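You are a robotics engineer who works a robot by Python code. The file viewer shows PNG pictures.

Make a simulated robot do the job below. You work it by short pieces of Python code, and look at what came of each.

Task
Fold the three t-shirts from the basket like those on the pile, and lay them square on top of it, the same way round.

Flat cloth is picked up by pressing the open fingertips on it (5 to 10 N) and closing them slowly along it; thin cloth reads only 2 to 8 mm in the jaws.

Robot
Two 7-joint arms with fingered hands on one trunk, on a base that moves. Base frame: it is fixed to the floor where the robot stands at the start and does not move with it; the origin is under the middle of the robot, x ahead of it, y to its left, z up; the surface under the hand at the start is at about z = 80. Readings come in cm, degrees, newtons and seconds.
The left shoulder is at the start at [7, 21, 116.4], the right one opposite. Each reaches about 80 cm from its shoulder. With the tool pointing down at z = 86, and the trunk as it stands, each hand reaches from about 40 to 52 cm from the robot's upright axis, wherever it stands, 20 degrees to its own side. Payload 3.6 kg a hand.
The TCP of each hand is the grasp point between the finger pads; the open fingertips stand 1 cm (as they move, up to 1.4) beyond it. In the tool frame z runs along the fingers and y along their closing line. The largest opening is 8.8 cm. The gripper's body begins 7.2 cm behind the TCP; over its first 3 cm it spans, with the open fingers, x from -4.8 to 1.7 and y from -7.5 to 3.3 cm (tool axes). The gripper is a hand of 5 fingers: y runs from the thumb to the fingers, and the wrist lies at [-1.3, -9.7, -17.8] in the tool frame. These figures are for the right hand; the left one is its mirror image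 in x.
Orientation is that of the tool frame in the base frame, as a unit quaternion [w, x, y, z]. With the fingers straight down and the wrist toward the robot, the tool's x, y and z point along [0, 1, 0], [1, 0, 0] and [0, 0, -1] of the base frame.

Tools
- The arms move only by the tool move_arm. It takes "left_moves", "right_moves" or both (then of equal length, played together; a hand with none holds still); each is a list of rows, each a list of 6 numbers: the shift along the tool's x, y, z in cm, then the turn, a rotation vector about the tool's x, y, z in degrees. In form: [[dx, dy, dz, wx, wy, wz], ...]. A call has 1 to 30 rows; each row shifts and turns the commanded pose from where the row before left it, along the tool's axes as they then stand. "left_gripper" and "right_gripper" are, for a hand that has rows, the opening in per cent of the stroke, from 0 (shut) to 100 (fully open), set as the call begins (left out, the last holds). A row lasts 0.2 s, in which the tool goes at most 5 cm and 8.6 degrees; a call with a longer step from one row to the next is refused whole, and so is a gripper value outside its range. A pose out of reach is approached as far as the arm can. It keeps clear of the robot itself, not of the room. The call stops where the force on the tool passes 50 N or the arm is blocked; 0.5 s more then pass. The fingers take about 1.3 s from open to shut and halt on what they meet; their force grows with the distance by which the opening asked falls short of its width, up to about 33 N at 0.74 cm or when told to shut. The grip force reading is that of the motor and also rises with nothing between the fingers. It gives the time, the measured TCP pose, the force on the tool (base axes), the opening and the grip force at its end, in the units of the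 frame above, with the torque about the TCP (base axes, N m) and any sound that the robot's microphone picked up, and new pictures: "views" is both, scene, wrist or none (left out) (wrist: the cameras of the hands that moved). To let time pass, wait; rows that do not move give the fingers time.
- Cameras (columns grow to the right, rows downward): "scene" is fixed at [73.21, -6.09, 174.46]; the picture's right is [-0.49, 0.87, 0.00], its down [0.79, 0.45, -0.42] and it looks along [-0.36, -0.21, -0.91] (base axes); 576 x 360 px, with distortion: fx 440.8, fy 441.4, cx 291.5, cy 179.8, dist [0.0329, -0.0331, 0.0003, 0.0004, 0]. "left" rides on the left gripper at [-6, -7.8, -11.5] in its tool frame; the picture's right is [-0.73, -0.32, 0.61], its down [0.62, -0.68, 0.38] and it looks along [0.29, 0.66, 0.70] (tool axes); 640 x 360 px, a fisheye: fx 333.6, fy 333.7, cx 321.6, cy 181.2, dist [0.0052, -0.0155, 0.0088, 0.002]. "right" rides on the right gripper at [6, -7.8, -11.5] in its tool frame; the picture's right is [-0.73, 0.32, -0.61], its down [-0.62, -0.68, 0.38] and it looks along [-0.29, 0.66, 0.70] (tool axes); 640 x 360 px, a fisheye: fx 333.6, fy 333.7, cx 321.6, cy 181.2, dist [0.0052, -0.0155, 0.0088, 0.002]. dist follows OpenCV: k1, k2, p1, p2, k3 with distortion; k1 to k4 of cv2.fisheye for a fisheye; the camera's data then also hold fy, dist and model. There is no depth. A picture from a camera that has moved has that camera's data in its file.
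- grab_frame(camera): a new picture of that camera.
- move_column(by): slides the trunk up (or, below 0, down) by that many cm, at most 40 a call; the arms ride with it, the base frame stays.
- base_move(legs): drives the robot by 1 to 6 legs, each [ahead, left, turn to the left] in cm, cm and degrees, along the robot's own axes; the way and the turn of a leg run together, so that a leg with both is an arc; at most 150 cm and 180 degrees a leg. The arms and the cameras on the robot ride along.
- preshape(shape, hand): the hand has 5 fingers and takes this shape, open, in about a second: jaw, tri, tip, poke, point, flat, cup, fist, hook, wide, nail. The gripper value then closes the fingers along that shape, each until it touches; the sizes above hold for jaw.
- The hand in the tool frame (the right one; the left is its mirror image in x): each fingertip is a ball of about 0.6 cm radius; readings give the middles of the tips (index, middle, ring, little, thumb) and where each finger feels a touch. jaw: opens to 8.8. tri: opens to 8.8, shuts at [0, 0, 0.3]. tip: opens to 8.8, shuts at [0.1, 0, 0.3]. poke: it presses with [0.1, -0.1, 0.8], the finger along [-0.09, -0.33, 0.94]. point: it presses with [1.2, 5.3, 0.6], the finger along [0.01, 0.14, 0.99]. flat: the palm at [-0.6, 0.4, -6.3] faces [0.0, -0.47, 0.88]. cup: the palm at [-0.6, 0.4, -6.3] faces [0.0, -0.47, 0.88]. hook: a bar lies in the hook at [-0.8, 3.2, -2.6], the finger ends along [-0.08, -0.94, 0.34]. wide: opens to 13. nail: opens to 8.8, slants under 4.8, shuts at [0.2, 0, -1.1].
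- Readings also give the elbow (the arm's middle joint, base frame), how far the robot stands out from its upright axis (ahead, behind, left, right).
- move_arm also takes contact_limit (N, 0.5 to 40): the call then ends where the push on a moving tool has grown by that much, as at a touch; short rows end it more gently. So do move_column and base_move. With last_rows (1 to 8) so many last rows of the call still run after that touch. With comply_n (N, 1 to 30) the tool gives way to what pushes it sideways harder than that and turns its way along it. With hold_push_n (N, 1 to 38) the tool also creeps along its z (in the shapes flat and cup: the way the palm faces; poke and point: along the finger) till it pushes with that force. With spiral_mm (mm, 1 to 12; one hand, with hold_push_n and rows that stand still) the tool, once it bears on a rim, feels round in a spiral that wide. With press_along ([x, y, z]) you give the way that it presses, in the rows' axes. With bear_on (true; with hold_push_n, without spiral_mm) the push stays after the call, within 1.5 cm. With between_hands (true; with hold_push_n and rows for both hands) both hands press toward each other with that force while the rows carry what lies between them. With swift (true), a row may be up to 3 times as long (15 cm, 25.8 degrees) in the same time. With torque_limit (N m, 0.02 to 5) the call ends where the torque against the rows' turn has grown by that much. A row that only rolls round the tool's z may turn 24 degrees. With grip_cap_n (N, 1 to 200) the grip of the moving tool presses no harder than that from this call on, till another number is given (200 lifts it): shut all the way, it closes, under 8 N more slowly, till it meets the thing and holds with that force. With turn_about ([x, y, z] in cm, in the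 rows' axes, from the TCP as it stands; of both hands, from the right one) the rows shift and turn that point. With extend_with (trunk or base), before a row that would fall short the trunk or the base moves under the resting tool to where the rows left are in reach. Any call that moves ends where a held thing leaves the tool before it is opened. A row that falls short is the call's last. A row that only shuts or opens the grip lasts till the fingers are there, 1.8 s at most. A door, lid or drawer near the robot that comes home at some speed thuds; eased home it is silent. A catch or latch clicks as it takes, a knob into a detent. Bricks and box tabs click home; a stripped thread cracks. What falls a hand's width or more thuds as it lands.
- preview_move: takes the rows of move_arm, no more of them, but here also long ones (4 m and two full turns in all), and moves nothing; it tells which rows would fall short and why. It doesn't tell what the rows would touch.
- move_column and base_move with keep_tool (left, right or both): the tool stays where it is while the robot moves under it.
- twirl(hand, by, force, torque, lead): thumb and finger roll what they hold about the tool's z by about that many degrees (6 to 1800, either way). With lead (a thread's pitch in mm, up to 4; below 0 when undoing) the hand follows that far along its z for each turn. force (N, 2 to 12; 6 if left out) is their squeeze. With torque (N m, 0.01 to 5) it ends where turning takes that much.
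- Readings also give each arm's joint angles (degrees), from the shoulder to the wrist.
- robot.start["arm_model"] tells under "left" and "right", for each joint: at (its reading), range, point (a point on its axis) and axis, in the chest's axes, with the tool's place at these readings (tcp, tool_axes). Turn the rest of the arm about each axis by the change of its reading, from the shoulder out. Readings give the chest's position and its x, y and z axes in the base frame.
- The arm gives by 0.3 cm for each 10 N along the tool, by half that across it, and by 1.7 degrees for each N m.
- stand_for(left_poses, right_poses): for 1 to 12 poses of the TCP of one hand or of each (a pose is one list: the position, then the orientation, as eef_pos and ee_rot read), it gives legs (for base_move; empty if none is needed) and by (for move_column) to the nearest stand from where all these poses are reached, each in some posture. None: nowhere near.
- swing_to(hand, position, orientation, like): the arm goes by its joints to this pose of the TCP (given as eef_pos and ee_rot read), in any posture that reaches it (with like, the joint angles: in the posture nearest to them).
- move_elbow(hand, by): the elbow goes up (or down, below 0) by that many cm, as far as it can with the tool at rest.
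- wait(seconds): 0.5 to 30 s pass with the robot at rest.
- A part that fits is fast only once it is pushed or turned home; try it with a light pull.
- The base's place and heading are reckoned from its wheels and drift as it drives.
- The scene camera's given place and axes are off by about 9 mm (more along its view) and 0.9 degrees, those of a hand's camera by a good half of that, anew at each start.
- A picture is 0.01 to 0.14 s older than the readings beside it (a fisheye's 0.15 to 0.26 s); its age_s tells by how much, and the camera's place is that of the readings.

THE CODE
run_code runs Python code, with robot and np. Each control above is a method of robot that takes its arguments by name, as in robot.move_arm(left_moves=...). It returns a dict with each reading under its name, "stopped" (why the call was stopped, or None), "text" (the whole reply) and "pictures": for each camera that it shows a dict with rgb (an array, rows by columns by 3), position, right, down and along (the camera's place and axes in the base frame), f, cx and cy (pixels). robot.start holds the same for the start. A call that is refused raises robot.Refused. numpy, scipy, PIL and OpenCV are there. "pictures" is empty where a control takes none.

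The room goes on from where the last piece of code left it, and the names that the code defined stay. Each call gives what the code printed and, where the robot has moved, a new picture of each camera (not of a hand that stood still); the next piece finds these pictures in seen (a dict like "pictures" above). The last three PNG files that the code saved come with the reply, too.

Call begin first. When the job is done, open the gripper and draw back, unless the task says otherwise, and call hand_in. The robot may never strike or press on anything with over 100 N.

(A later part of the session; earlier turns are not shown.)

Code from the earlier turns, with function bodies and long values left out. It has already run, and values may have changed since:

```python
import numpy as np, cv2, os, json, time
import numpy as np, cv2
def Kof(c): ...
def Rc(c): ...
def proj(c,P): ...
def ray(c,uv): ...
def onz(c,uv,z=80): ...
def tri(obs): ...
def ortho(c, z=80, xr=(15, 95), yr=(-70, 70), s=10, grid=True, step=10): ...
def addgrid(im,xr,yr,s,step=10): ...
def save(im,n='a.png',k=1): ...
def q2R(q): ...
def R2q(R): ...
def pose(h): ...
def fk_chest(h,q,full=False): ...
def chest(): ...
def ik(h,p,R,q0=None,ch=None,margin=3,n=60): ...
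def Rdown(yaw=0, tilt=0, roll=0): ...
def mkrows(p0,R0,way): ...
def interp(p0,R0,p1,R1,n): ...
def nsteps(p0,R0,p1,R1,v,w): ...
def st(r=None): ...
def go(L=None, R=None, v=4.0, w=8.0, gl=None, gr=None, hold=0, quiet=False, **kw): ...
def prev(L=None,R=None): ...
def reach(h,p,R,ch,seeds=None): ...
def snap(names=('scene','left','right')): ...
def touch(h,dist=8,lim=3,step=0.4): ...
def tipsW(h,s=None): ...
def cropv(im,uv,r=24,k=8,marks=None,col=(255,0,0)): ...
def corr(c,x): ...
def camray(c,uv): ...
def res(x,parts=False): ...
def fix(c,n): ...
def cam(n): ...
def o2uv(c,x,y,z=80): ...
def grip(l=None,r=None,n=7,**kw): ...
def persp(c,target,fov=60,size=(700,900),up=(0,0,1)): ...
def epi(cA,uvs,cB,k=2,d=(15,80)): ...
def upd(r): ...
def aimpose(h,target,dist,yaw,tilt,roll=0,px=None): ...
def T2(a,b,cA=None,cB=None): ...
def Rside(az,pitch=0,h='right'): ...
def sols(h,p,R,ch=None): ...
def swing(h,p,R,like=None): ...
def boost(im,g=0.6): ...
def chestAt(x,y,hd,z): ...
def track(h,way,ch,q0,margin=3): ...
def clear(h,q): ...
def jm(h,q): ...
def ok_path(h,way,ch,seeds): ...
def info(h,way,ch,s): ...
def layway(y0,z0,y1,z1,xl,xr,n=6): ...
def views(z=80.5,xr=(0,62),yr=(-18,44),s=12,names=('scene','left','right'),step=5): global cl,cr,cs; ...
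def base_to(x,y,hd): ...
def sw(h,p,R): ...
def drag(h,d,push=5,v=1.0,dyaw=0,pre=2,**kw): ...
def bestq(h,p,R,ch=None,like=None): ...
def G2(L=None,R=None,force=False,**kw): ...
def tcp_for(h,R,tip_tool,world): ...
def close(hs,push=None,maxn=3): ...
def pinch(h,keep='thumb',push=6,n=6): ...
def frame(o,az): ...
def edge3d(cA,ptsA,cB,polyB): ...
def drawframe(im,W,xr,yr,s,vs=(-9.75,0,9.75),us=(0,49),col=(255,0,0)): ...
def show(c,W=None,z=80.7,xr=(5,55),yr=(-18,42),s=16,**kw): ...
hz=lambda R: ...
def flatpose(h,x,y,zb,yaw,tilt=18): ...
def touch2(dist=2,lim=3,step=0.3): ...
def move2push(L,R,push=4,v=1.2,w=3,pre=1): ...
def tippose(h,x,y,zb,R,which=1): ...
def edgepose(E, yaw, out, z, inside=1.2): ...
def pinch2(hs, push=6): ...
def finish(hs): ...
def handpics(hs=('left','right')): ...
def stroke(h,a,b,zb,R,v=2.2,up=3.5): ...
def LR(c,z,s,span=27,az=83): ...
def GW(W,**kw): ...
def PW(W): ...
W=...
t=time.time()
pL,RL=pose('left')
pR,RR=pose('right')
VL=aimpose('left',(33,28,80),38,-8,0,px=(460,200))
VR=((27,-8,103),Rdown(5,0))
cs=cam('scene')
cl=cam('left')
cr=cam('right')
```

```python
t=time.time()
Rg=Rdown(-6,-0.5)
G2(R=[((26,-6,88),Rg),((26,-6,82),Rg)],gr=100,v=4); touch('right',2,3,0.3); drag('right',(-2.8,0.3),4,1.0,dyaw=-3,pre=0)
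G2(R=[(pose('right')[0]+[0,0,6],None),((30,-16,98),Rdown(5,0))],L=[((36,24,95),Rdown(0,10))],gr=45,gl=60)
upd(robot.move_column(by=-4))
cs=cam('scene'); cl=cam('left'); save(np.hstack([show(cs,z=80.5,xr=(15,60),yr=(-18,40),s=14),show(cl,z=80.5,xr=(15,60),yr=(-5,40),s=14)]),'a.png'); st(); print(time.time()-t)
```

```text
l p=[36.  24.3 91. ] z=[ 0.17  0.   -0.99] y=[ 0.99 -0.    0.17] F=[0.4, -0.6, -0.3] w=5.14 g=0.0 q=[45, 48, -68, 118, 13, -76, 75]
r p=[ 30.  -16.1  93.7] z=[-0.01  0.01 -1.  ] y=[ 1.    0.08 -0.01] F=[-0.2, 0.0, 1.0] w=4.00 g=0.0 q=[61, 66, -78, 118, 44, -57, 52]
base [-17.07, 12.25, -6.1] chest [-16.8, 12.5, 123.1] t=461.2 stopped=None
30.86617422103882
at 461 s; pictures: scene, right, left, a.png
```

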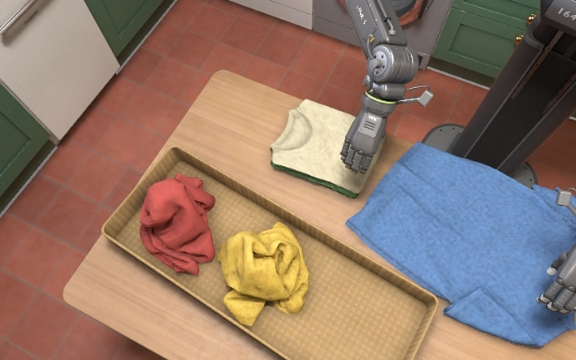

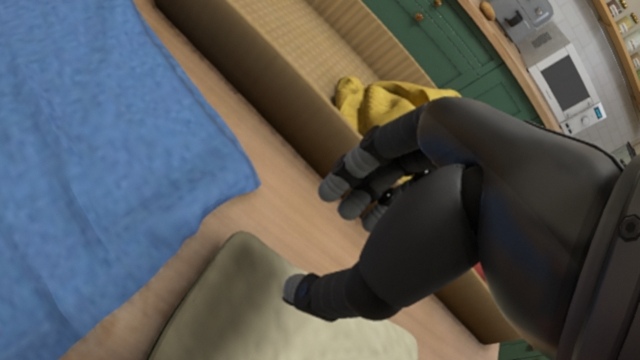

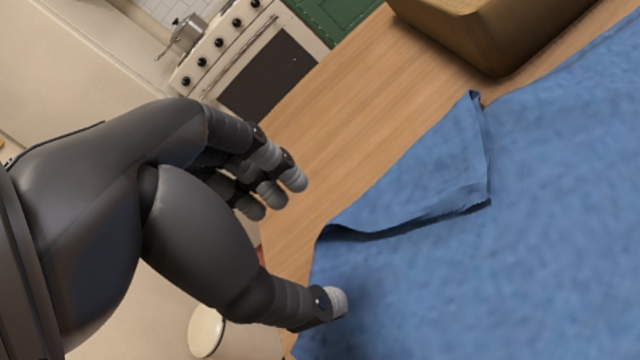

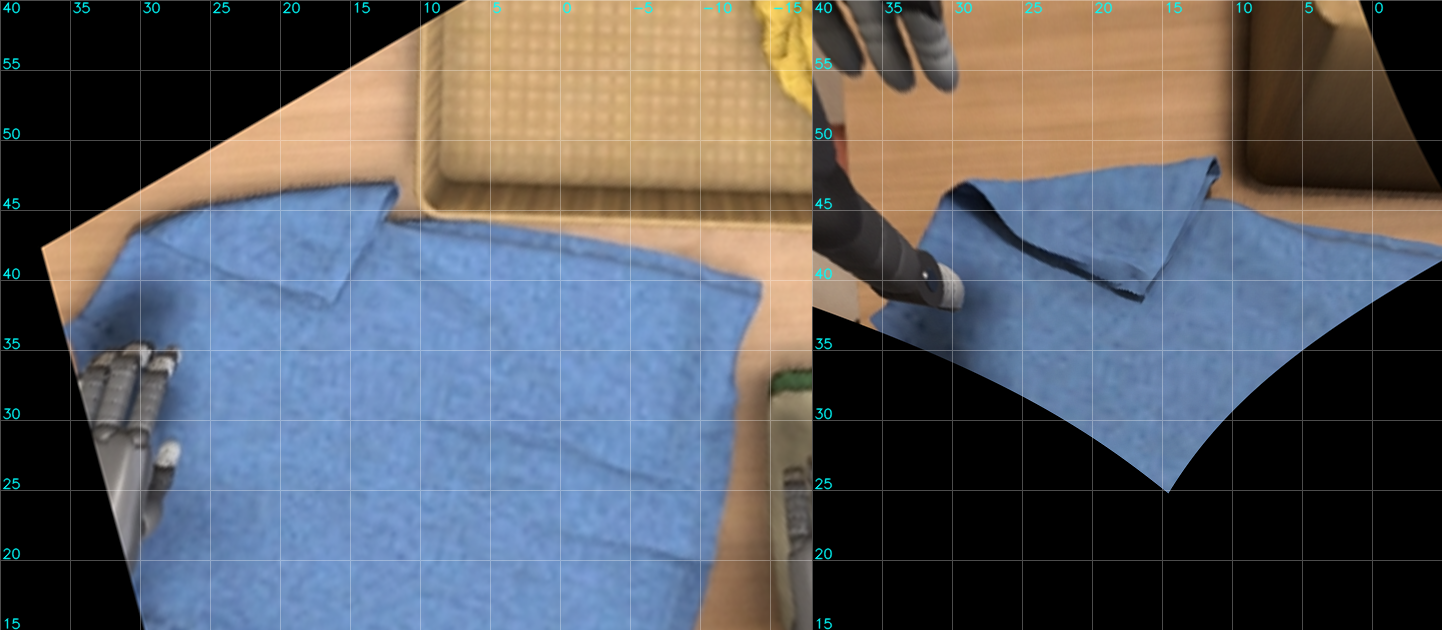

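```python
t=time.time()
upd(robot.move_column(by=-4))
Rg=Rdown(0,22)
Lw=[tippose('left',37.7,20.8,84,Rg,4),tippose('left',37.7,20.8,80.55,Rg,4)]
L2=[tippose('left',48,21.8,80.55,Rg,4),tippose('left',56,22.5,80.5,Rg,4)]
print(prev(L=Lw+L2)[:300])
G2(L=Lw,v=3.5); G2(L=L2[:1],v=1.4); a0=handpics(('left',)); G2(L=L2[1:],v=1.4); a1=handpics(('left',))
G2(L=[tippose('left',55,22.5,86,Rg,4),((45,28,93),Rdown(0,8))]); st(); print(time.time()-t)
cs=cam('scene'); cl=cam('left'); save(np.hstack([show(cs,z=80.5,xr=(15,62),yr=(-18,40),s=14),show(cl,z=80.5,xr=(15,62),yr=(-5,40),s=14)]),'a.png'); save(np.hstack([a0,a1]),'b.png',2)
```

```text
every row is in reach
left fingertips at the last pose, as now bent (base frame): [[62.3, 21.9, 83.5], [62.3, 23.4, 83.5], [62.2, 24.7, 83.8], [62.0, 26.0, 84.8], [56.1, 22.4, 81.1]]
l p=[45.1 28.2 93.1] z=[ 0.15  0.   -0.99] y=[0.99 0.01 0.15] F=[0.3, 0.5, 0.7] w=5.17 g=0.0 q=[59, 49, -67, 103, 31, -69, 63]
r p=[ 30.  -16.2  89.6] z=[-0.01  0.01 -1.  ] y=[ 1.    0.09 -0.01] F=[-0.4, 0.2, -0.2] w=4.00 g=0.1 q=[61, 66, -78, 118, 44, -56, 52]
base [-17.07, 12.25, -6.1] chest [-16.73, 12.57, 119.17] t=469.2 stopped=None
29.01356792449951
at 469 s; pictures: scene, right, left, a.png, b.png
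```

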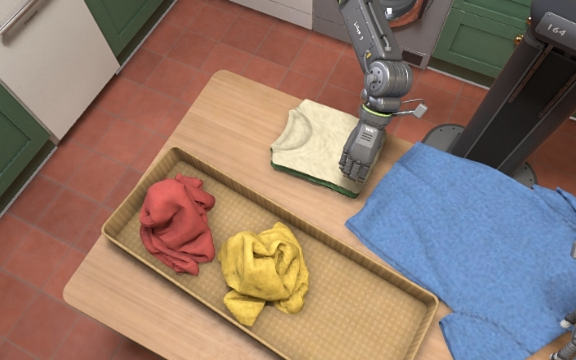

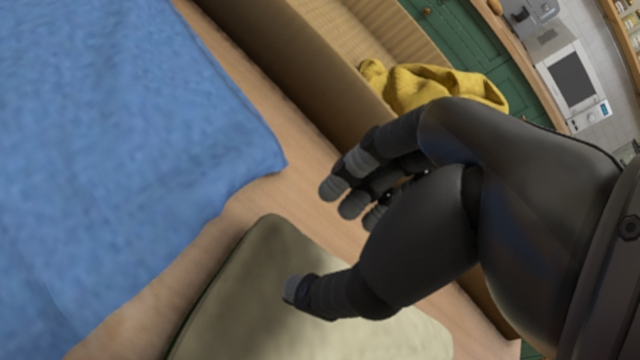

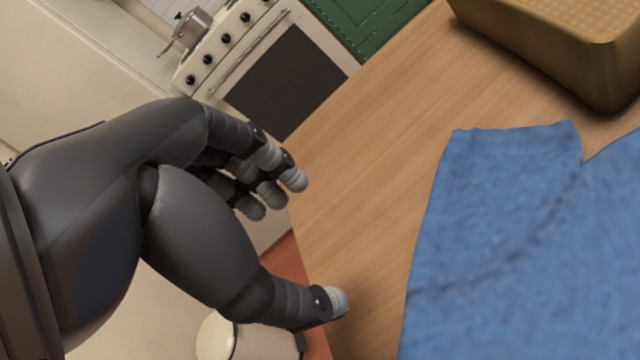

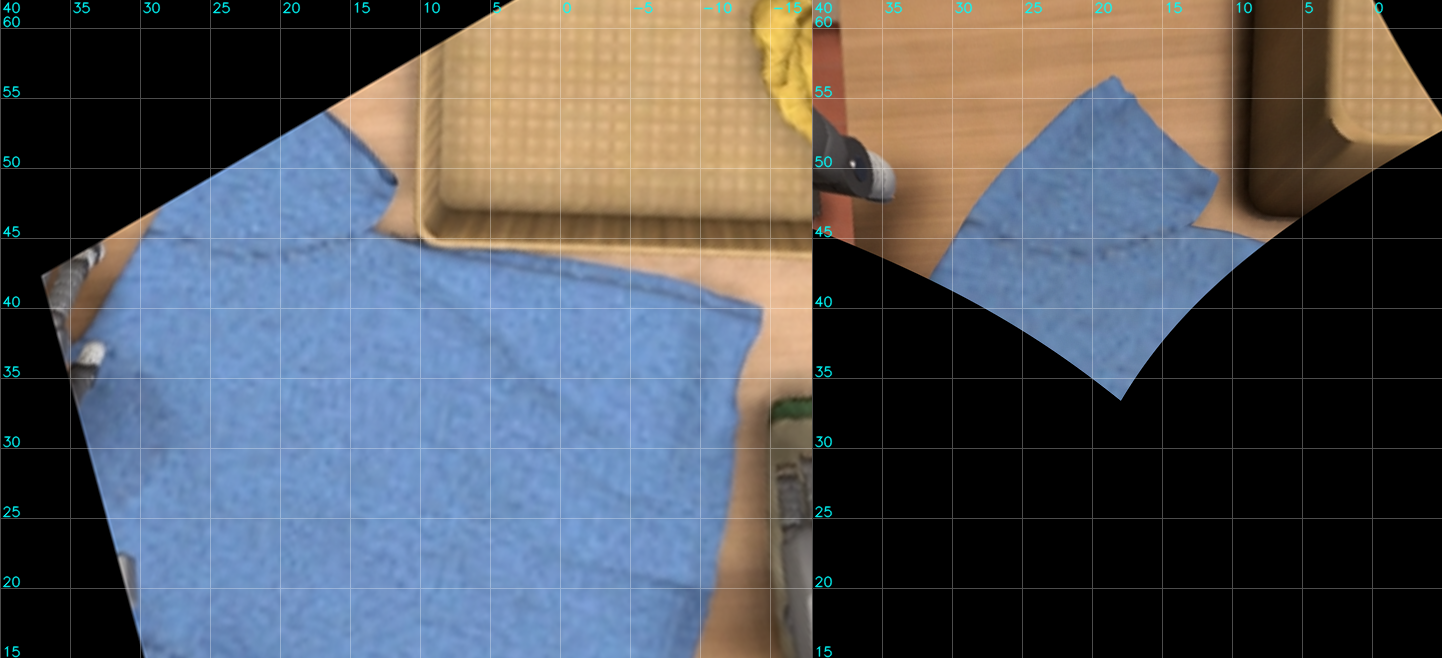

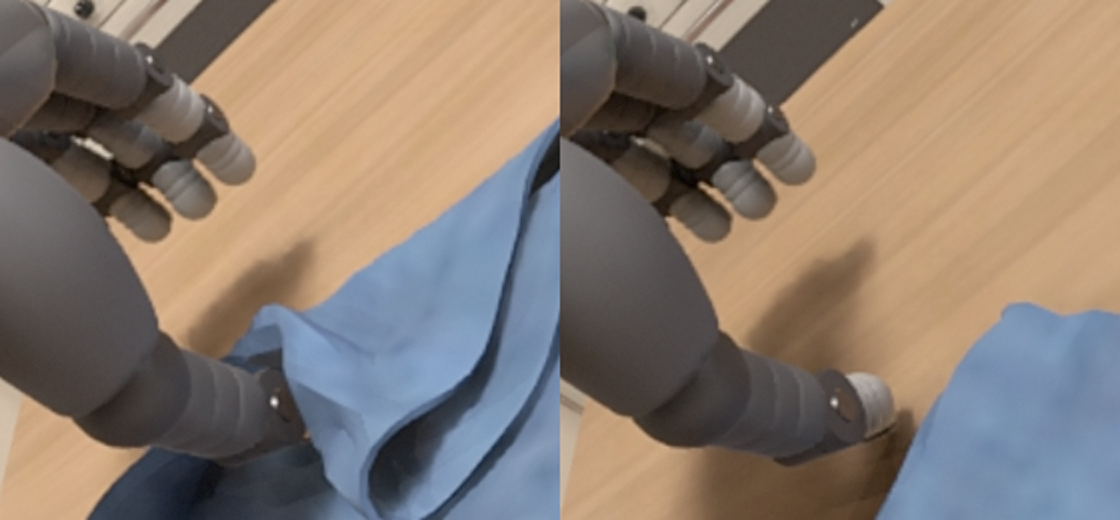

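```python
G2(R=((30,-16,96),None))
base_to(-14,9,-6); st()
az=81; W_=frame((23.7,-11.2),az)
def uv_of(p,o,az):
    eu=np.array([np.cos(np.radians(az)),np.sin(np.radians(az))]); ev=np.array([eu[1],-eu[0]]); d=np.array(p[:2])-o; return d@eu,d@ev
def foldway(W,u,vg,vf,yaw0,yaw1,tl0,tl1,zend,rs=(1,1,1,1),short=0.6,lift=0.4):
    r=abs(vg-vf); sg=np.sign(vg-vf); o=[]
    for th,k in zip((45,90,130,158),rs):
        f=th/180; a=np.radians(th)
        o.append((W(u,vf+sg*(r-short*f)*np.cos(a)*k,max(80.6+lift+(r-0.5)*np.sin(a)*k,zend+0.8 if th>100 else 0)),Rdown(yaw0+(yaw1-yaw0)*min(1,f*1.1),tl0+(tl1-tl0)*f**1.2)))
    o.append((W(u,vf-sg*(r-short),zend),Rdown(yaw1,tl1))); return o
EL=(53.9,21.3); ER=(41.3,-9.5)
Lp=[edgepose(EL,40,'fingers',z,1.2) for z in(87,82.2)]; Rp=[edgepose(ER,-12,'fingers',z,1.2) for z in(87,82.2)]
gL=np.array(EL)-2.3*np.array([.77,.64]); gR=np.array(ER)-2.3*np.array([.98,-.2])
uL,vL=uv_of(gL,(23.7,-11.2),az); uR,vR=uv_of(gR,(23.7,-11.2),az); print(uL,vL,uR,vR)
Lf=foldway(W_,uL,vL,9.9,40,-58,0,42,83); Rf=foldway(W_,uR,vR,9.9,-12,-8,0,40,82.6)
print(prev(L=Lp+Lf,R=Rp+Rf).replace('fingertips','\n#')[:900])
cs=cam('scene'); cl=cam('left'); cr=cam('right'); save(np.hstack([show(c,W_,z=80.5,xr=(15,62),yr=(-18,40),s=10) for c in(cs,cl,cr)]),'a.png')
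```

```text
l p=[48.2 25.4 93.2] z=[ 0.14  0.   -0.99] y=[0.99 0.01 0.14] F=[0.1, 0.1, 0.6] w=5.17 g=0.0 q=[59, 49, -67, 103, 31, -69, 62]
r p=[ 33.  -19.   96.2] z=[-0.01  0.   -1.  ] y=[ 1.    0.09 -0.01] F=[0.0, 0.0, 0.0] w=4.00 g=0.0 q=[67, 67, -74, 122, 54, -64, 49]
base [-14.17, 9.67, -5.8] chest [-13.75, 9.47, 119.16] t=471.9 stopped=None
35.09326923861466 23.225143253510886 4.534050116192882 14.819166830286086
every row is in reach
left 
# at the last pose, as now bent (base frame): [[27.3, 21.3, 84.8], [28.5, 22.1, 84.8], [29.6, 22.9, 85.1], [30.4, 24.0, 86.0], [25.1, 25.8, 80.5]]
right 
# at the last pose, as now bent (base frame): [[32.3, -7.3, 84.1], [32.1, -8.7, 84.1], [31.7, -10.1, 84.3], [31.0, -11.3, 85.2], [28.2, -7.3, 80.7]]
at 472 s; pictures: scene, right, left, a.png
```

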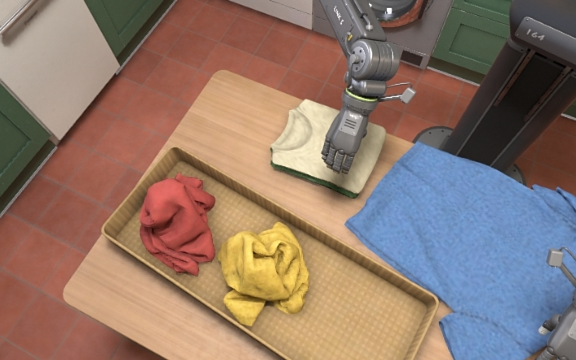

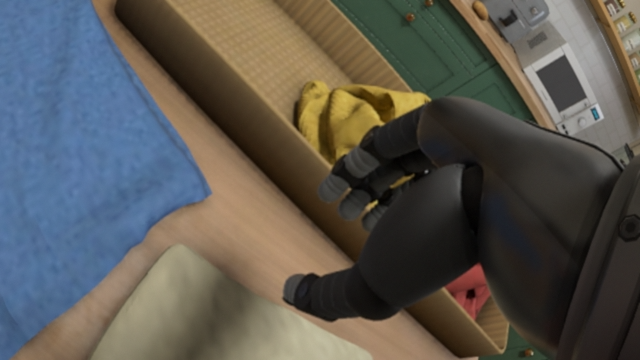

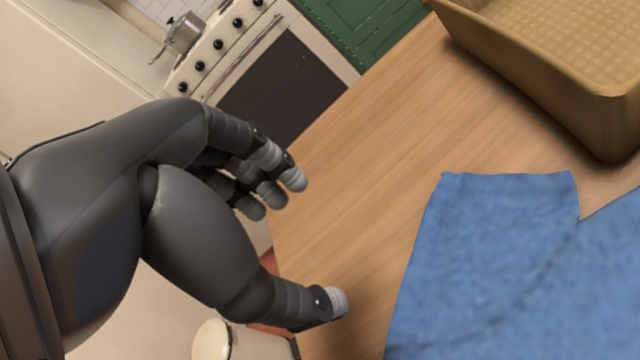

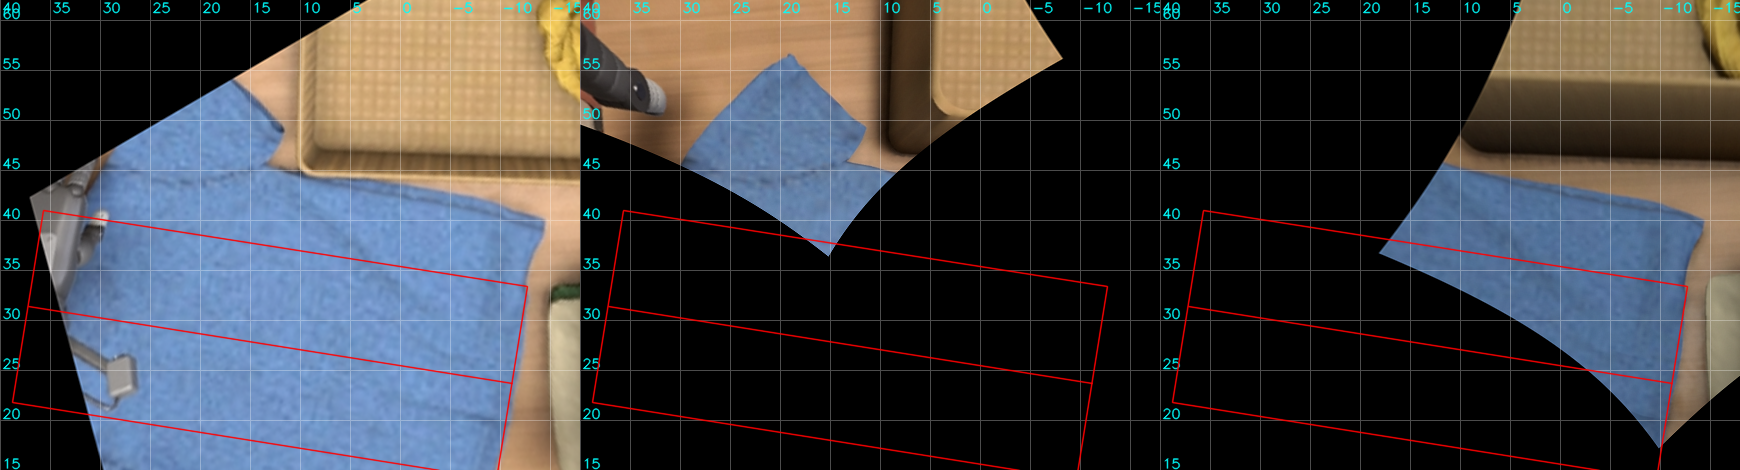

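```python
t=time.time()
EL=(54.0,21.9)
Lp=[edgepose(EL,42,'fingers',z,1.2) for z in(87,82.0)]; Rp=[edgepose(ER,-12,'fingers',z,1.2) for z in(87,82.0)]
G2(L=Lp,R=Rp,gl=45,gr=45,v=4); touch2(); st(); a0=handpics()
pinch2({'left':'thumb','right':'thumb'}); st(); a1=handpics()
save(np.vstack([a0,a1]),'a.png',2.2); print(time.time()-t)
```

```text
l p=[53.3 21.  81. ] z=[-0.02 -0.02 -1.  ] y=[ 0.74  0.67 -0.03] F=[0.4, 0.4, 0.1] w=4.01 g=0.1 q=[72, 18, -97, 56, 45, -72, 100]
r p=[40.3 -9.2 81. ] z=[-0.03  0.01 -1.  ] y=[ 0.98 -0.21 -0.03] F=[0.8, 0.1, 0.3] w=4.00 g=0.0 q=[59, 36, -84, 95, 29, -68, 76]
base [-14.17, 9.67, -5.8] chest [-13.6, 9.39, 119.35] t=477.2 stopped=stopped in row 6 (right hand): the force on the tool changed by as much as was asked; the commanded pose now lies on the row's line, as far along as the tool got
l p=[52.3 20.3 80.8] z=[-0.02 -0.02 -1.  ] y=[ 0.74  0.67 -0.03] F=[1.3, 0.5, 5.4] w=1.36 g=5.8 q=[71, 18, -97, 58, 44, -74, 102]
r p=[39.  -8.9 80.9] z=[-0.03  0.01 -1.  ] y=[ 0.98 -0.21 -0.03] F=[0.2, 0.4, 4.2] w=1.42 g=5.9 q=[58, 37, -84, 97, 28, -69, 78]
base [-14.17, 9.68, -5.8] chest [-13.61, 9.38, 119.34] t=478.7 stopped=None
39.12507176399231
at 479 s; pictures: scene, right, left, a.png
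```

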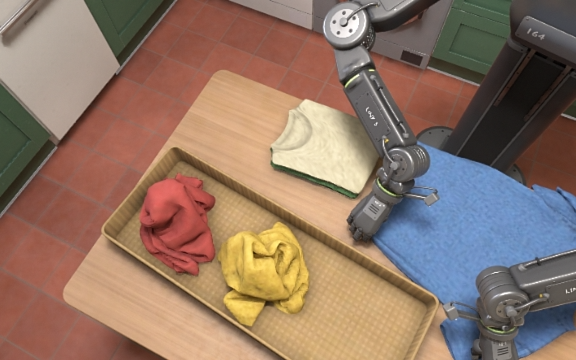

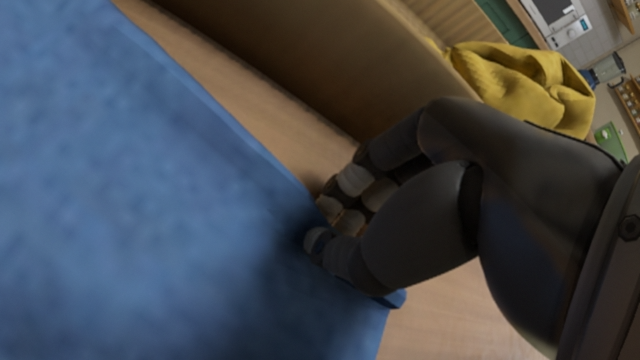

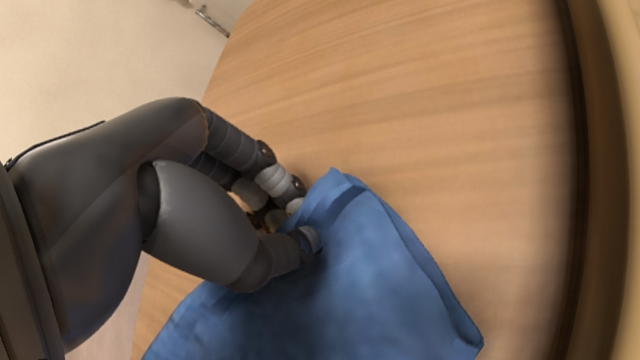

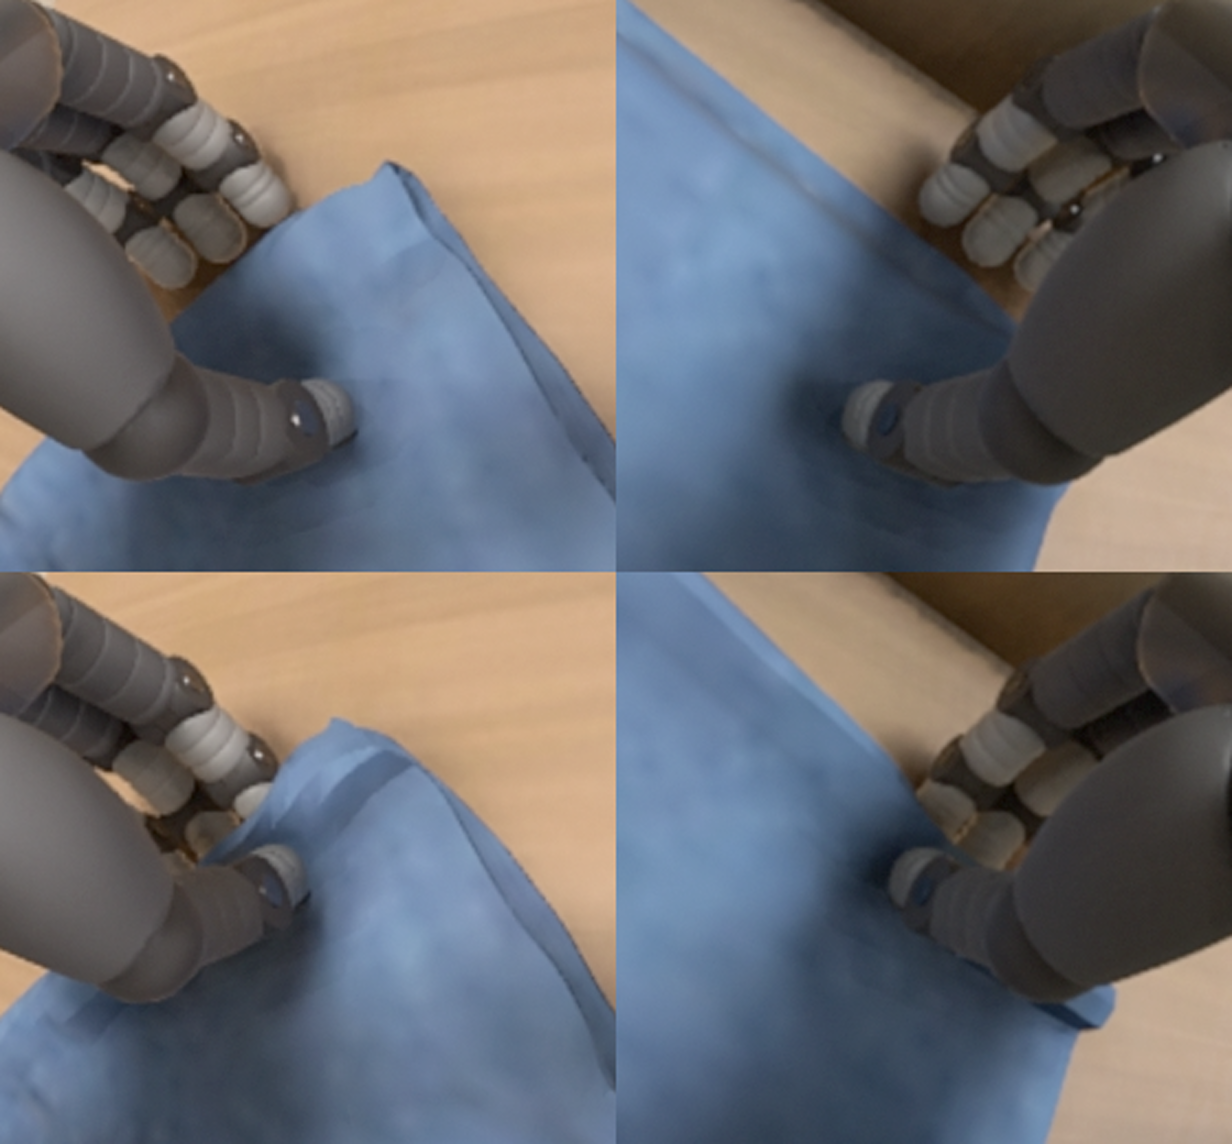

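```python
import inspect
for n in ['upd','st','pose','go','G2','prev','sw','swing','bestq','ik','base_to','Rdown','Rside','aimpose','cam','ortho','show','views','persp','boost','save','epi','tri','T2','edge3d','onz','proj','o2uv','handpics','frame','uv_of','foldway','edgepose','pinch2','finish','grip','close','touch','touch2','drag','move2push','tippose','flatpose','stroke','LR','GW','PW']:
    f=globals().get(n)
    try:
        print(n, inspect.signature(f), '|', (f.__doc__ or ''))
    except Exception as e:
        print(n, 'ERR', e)
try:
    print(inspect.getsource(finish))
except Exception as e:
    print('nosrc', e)
print(st())
print([ (np.round(p[0],1)) for p in Lf])
print([ (np.round(p[0],1)) for p in Rf])
```

```text
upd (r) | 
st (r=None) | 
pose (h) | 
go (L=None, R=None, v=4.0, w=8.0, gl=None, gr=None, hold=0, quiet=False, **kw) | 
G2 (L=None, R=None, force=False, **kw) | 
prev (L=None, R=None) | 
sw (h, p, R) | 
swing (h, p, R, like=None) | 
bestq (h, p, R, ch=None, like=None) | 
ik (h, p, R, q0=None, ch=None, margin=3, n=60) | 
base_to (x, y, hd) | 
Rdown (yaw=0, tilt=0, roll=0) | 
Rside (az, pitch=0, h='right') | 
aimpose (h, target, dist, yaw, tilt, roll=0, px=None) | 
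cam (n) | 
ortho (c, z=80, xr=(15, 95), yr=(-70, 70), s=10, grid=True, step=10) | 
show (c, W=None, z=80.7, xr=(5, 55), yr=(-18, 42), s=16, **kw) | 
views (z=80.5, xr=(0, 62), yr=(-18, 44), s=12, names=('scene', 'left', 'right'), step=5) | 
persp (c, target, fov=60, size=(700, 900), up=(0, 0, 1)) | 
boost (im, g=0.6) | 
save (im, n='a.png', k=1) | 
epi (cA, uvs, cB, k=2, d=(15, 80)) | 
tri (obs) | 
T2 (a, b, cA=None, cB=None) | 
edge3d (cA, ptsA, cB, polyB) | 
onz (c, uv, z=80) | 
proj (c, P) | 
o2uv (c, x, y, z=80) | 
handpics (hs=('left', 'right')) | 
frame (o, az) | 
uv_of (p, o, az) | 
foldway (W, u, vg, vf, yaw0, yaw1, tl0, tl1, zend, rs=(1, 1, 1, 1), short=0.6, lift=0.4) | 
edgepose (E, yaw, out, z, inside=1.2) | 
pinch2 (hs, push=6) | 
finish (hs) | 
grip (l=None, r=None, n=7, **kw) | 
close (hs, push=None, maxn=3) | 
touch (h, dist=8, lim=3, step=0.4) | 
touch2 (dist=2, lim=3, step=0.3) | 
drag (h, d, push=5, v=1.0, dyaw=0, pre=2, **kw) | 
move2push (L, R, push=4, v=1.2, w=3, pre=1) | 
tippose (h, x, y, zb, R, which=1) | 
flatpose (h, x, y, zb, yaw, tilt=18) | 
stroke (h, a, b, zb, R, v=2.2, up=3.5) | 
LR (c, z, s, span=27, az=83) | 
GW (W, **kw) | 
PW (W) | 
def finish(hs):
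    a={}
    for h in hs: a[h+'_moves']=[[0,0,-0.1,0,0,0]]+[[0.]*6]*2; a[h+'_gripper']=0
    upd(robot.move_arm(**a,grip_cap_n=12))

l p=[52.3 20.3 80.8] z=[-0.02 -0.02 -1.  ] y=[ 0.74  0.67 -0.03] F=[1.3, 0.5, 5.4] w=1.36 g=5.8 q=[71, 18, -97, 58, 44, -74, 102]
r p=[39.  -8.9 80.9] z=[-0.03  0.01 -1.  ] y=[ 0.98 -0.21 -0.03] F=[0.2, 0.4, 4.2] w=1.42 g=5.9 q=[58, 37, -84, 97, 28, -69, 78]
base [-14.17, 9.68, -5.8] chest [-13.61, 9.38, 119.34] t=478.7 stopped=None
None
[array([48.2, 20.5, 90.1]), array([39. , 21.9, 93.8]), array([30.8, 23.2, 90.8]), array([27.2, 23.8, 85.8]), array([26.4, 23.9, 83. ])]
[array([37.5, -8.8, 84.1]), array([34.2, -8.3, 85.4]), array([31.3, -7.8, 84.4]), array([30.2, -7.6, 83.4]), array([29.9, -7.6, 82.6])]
at 479 s; pictures: none, as the robot has not moved
```

```python
finish(['left','right'])
pl,Rl=pose('left'); pr,Rr=pose('right')
go(L=[(pl+[-0.3,0,2.5],Rl)],R=[(pr+[-0.2,0,1.8],Rr)],v=0.6)
st()
show(cam('scene'),W_)
handpics()
```

```text
l p=[52.  20.2 83.3] z=[-0.02 -0.02 -1.  ] y=[ 0.74  0.67 -0.03] F=[-0.2, -0.1, -0.1] w=0.70 g=11.9 q=[77, 20, -102, 64, 49, -75, 105]
r p=[39.1 -9.  82.6] z=[-0.03  0.01 -1.  ] y=[ 0.98 -0.21 -0.03] F=[0.3, 1.1, 0.0] w=0.75 g=12.0 q=[59, 38, -84, 100, 29, -71, 77]
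base [-14.17, 9.67, -5.8] chest [-13.51, 9.42, 119.4] t=482.4 stopped=None
at 483 s; pictures: scene, right, left
```

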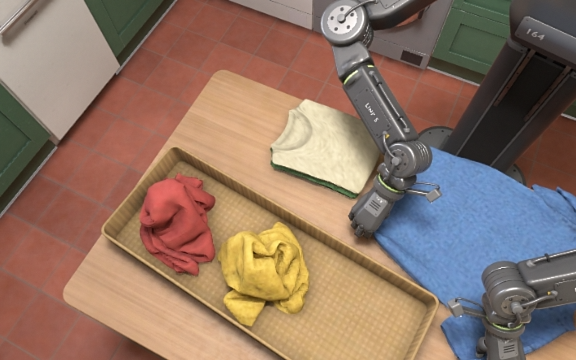

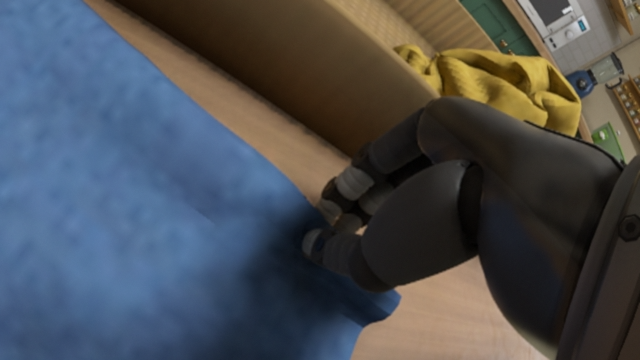

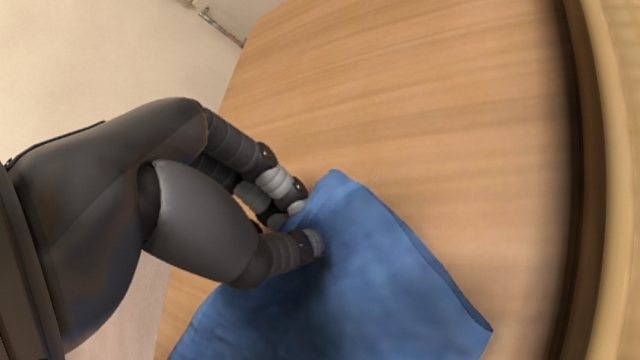

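```python
r=show(cam('scene'),W_)
print(type(r))
r2=handpics()
print(type(r2))
import os,glob
print(glob.glob('*.png'))
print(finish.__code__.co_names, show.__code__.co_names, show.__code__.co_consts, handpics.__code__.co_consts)
```

```text
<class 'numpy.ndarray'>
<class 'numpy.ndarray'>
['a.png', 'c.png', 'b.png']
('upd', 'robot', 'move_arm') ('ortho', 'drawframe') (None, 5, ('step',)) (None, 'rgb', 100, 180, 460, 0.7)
at 483 s; pictures: none, as the robot has not moved
```

```python
save(show(cam('scene'),W_),'a.png'); save(handpics(),'b.png')
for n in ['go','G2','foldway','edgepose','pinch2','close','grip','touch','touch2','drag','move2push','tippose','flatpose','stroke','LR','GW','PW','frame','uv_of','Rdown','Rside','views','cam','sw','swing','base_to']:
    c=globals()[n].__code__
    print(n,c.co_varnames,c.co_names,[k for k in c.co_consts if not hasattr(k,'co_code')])
```

```text
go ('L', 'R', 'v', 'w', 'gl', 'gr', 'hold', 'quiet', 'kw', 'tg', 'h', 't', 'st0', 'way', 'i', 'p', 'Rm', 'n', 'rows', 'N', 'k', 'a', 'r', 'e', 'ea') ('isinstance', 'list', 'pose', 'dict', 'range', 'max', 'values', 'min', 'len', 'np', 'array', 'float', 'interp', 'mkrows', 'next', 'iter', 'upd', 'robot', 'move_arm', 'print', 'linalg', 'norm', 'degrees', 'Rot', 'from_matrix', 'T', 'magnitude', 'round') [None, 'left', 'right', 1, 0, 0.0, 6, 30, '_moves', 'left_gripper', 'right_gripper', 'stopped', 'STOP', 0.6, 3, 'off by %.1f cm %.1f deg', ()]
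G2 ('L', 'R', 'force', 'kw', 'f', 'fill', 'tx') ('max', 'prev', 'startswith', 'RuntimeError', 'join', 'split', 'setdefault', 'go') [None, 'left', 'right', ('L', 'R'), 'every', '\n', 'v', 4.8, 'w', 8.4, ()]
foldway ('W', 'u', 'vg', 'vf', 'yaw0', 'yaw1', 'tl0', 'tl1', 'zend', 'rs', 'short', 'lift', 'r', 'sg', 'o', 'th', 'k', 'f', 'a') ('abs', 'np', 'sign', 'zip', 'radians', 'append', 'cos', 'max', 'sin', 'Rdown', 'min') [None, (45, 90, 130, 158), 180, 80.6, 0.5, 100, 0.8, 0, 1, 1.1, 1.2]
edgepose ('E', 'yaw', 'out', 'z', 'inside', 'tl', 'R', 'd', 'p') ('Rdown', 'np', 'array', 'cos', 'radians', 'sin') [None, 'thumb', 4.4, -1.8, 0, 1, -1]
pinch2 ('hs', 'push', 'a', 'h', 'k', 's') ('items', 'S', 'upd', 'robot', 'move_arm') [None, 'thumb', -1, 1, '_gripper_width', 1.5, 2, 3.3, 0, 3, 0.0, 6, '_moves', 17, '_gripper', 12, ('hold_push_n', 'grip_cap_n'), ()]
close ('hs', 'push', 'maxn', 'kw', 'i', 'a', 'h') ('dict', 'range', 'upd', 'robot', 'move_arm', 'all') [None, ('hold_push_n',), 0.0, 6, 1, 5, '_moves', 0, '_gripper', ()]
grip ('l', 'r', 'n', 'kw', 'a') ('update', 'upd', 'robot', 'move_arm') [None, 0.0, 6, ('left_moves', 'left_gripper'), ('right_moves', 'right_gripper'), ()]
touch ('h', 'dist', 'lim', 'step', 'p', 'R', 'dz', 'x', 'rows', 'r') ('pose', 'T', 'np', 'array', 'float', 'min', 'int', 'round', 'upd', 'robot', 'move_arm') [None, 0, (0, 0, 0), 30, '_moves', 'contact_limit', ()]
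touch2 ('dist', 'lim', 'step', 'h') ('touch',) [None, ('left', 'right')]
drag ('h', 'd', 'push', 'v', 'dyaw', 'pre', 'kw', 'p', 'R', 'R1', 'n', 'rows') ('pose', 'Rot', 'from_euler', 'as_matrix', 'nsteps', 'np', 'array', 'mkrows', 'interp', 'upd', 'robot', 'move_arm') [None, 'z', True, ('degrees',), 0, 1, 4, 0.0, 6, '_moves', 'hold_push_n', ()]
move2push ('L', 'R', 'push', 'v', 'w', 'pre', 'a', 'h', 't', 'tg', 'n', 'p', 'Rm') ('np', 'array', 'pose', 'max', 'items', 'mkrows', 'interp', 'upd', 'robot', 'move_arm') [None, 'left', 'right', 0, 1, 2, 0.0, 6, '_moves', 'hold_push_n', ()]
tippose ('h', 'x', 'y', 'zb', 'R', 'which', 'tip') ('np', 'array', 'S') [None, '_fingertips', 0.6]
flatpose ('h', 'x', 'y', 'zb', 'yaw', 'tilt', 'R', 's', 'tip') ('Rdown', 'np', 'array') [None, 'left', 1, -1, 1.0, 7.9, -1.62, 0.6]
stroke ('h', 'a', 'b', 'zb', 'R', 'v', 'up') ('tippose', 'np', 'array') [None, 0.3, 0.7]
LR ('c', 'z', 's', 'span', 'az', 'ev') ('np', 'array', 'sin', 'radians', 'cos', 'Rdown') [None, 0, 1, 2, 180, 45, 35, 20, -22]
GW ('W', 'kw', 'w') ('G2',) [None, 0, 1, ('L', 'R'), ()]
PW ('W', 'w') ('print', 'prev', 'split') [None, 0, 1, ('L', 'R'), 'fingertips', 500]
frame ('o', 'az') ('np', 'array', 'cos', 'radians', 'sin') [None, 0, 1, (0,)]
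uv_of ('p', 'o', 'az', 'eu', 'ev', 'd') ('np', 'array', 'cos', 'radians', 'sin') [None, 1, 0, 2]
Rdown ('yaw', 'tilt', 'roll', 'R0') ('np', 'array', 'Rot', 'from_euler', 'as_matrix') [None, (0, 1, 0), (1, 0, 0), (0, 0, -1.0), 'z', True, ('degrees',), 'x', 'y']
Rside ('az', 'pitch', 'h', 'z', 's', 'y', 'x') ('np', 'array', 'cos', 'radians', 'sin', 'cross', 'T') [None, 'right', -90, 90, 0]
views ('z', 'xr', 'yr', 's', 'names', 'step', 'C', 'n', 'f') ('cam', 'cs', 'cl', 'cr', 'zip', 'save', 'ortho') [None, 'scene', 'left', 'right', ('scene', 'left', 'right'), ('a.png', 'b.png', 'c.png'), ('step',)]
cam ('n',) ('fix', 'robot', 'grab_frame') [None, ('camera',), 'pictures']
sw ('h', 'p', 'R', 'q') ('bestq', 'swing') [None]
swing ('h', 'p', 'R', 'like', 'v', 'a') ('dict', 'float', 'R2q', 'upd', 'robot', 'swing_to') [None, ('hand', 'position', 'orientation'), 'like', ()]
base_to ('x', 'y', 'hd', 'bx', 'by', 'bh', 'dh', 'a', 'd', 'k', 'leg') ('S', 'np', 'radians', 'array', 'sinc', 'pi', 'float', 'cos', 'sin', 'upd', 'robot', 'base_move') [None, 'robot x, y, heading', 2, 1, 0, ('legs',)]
at 483 s; pictures: a.png, b.png
```

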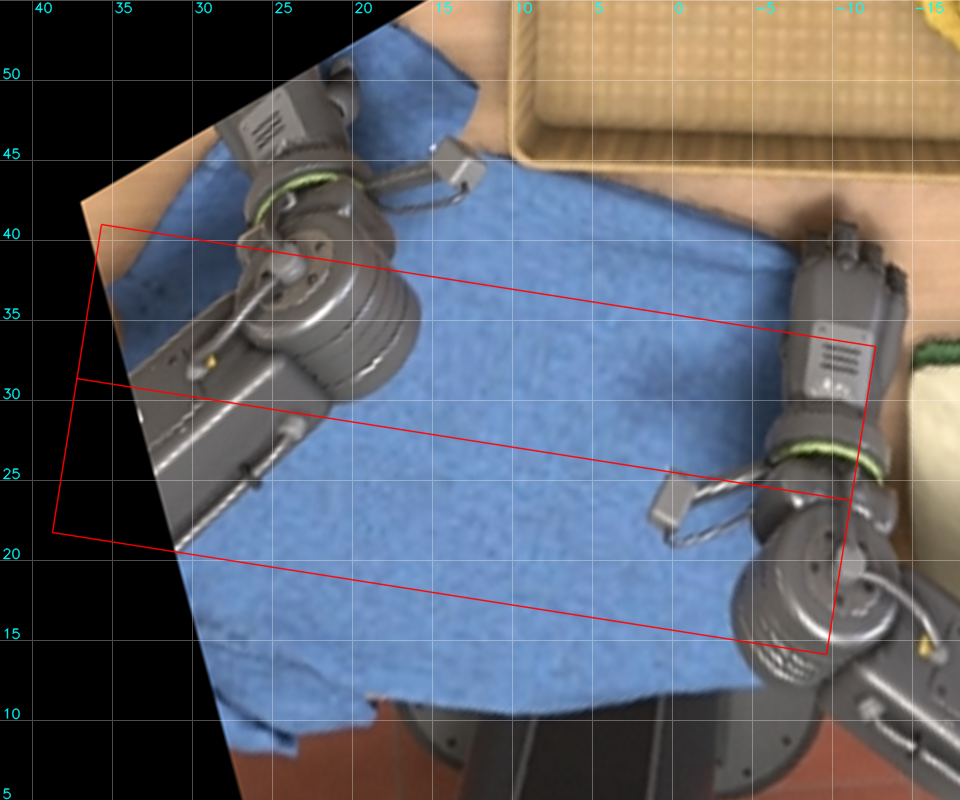

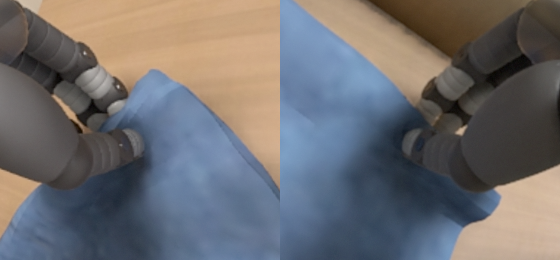

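```python
G2(L=Lf[:2],R=Rf[:2],v=2.2,w=7)
st()
save(show(cam('scene'),W_),'a.png')
```

```text
l p=[39.  21.8 93.7] z=[ 0.3  -0.08 -0.95] y=[ 0.92 -0.23  0.31] F=[0.7, -1.0, -0.2] w=0.60 g=11.8 q=[91, 59, -116, 127, 13, -57, 93]
r p=[34.  -8.3 85.4] z=[ 0.3  -0.05 -0.95] y=[ 0.94 -0.17  0.3 ] F=[-0.4, 0.3, 0.4] w=0.69 g=11.6 q=[52, 45, -87, 120, -1, -78, 91]
base [-14.17, 9.67, -5.8] chest [-13.55, 9.33, 119.31] t=485.2 stopped=None
at 485 s; pictures: scene, right, left, a.png
```

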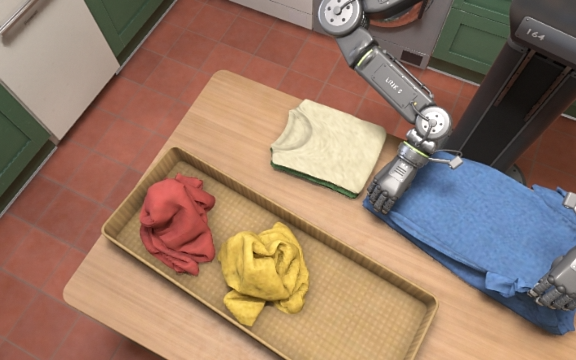

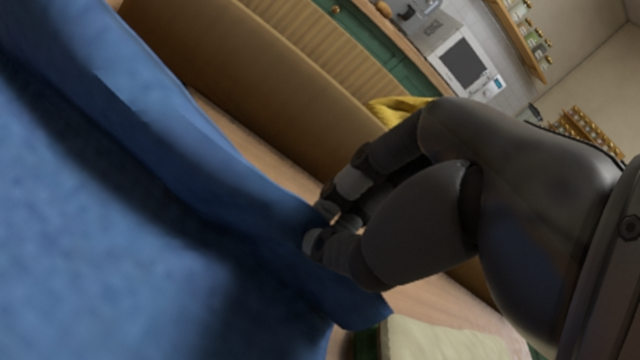

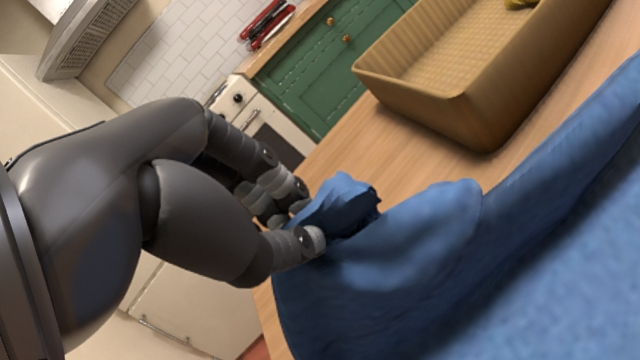

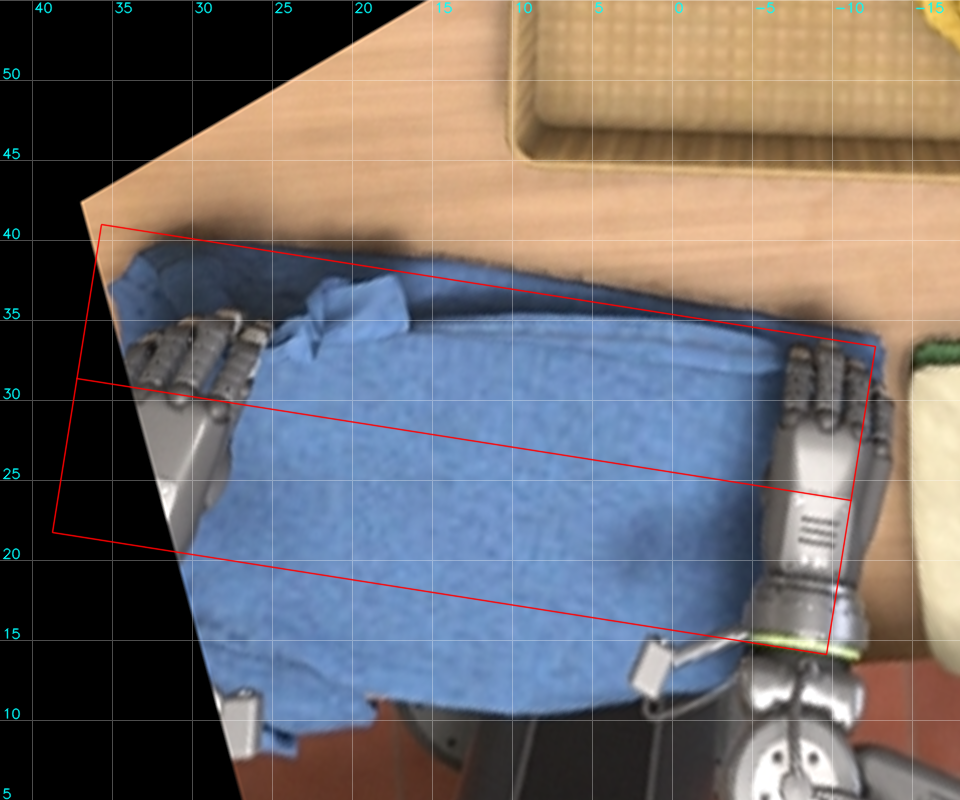

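```python
G2(L=Lf[2:],R=Rf[2:],v=2.2,w=7)
st()
save(show(cam('scene'),W_),'a.png')
```

```text
l p=[26.4 24.1 83.1] z=[ 0.35 -0.57 -0.75] y=[ 0.4  -0.63  0.67] F=[-0.7, 0.2, -0.6] w=0.19 g=11.8 q=[56, 73, -114, 112, -119, -34, 172]
r p=[30.  -7.7 82.7] z=[ 0.64 -0.09 -0.76] y=[ 0.76 -0.1   0.64] F=[1.2, 0.2, -0.4] w=0.69 g=11.8 q=[29, 44, -84, 118, -46, -78, 99]
base [-14.17, 9.67, -5.8] chest [-13.59, 9.29, 119.3] t=488.6 stopped=None
at 489 s; pictures: scene, right, left, a.png
```

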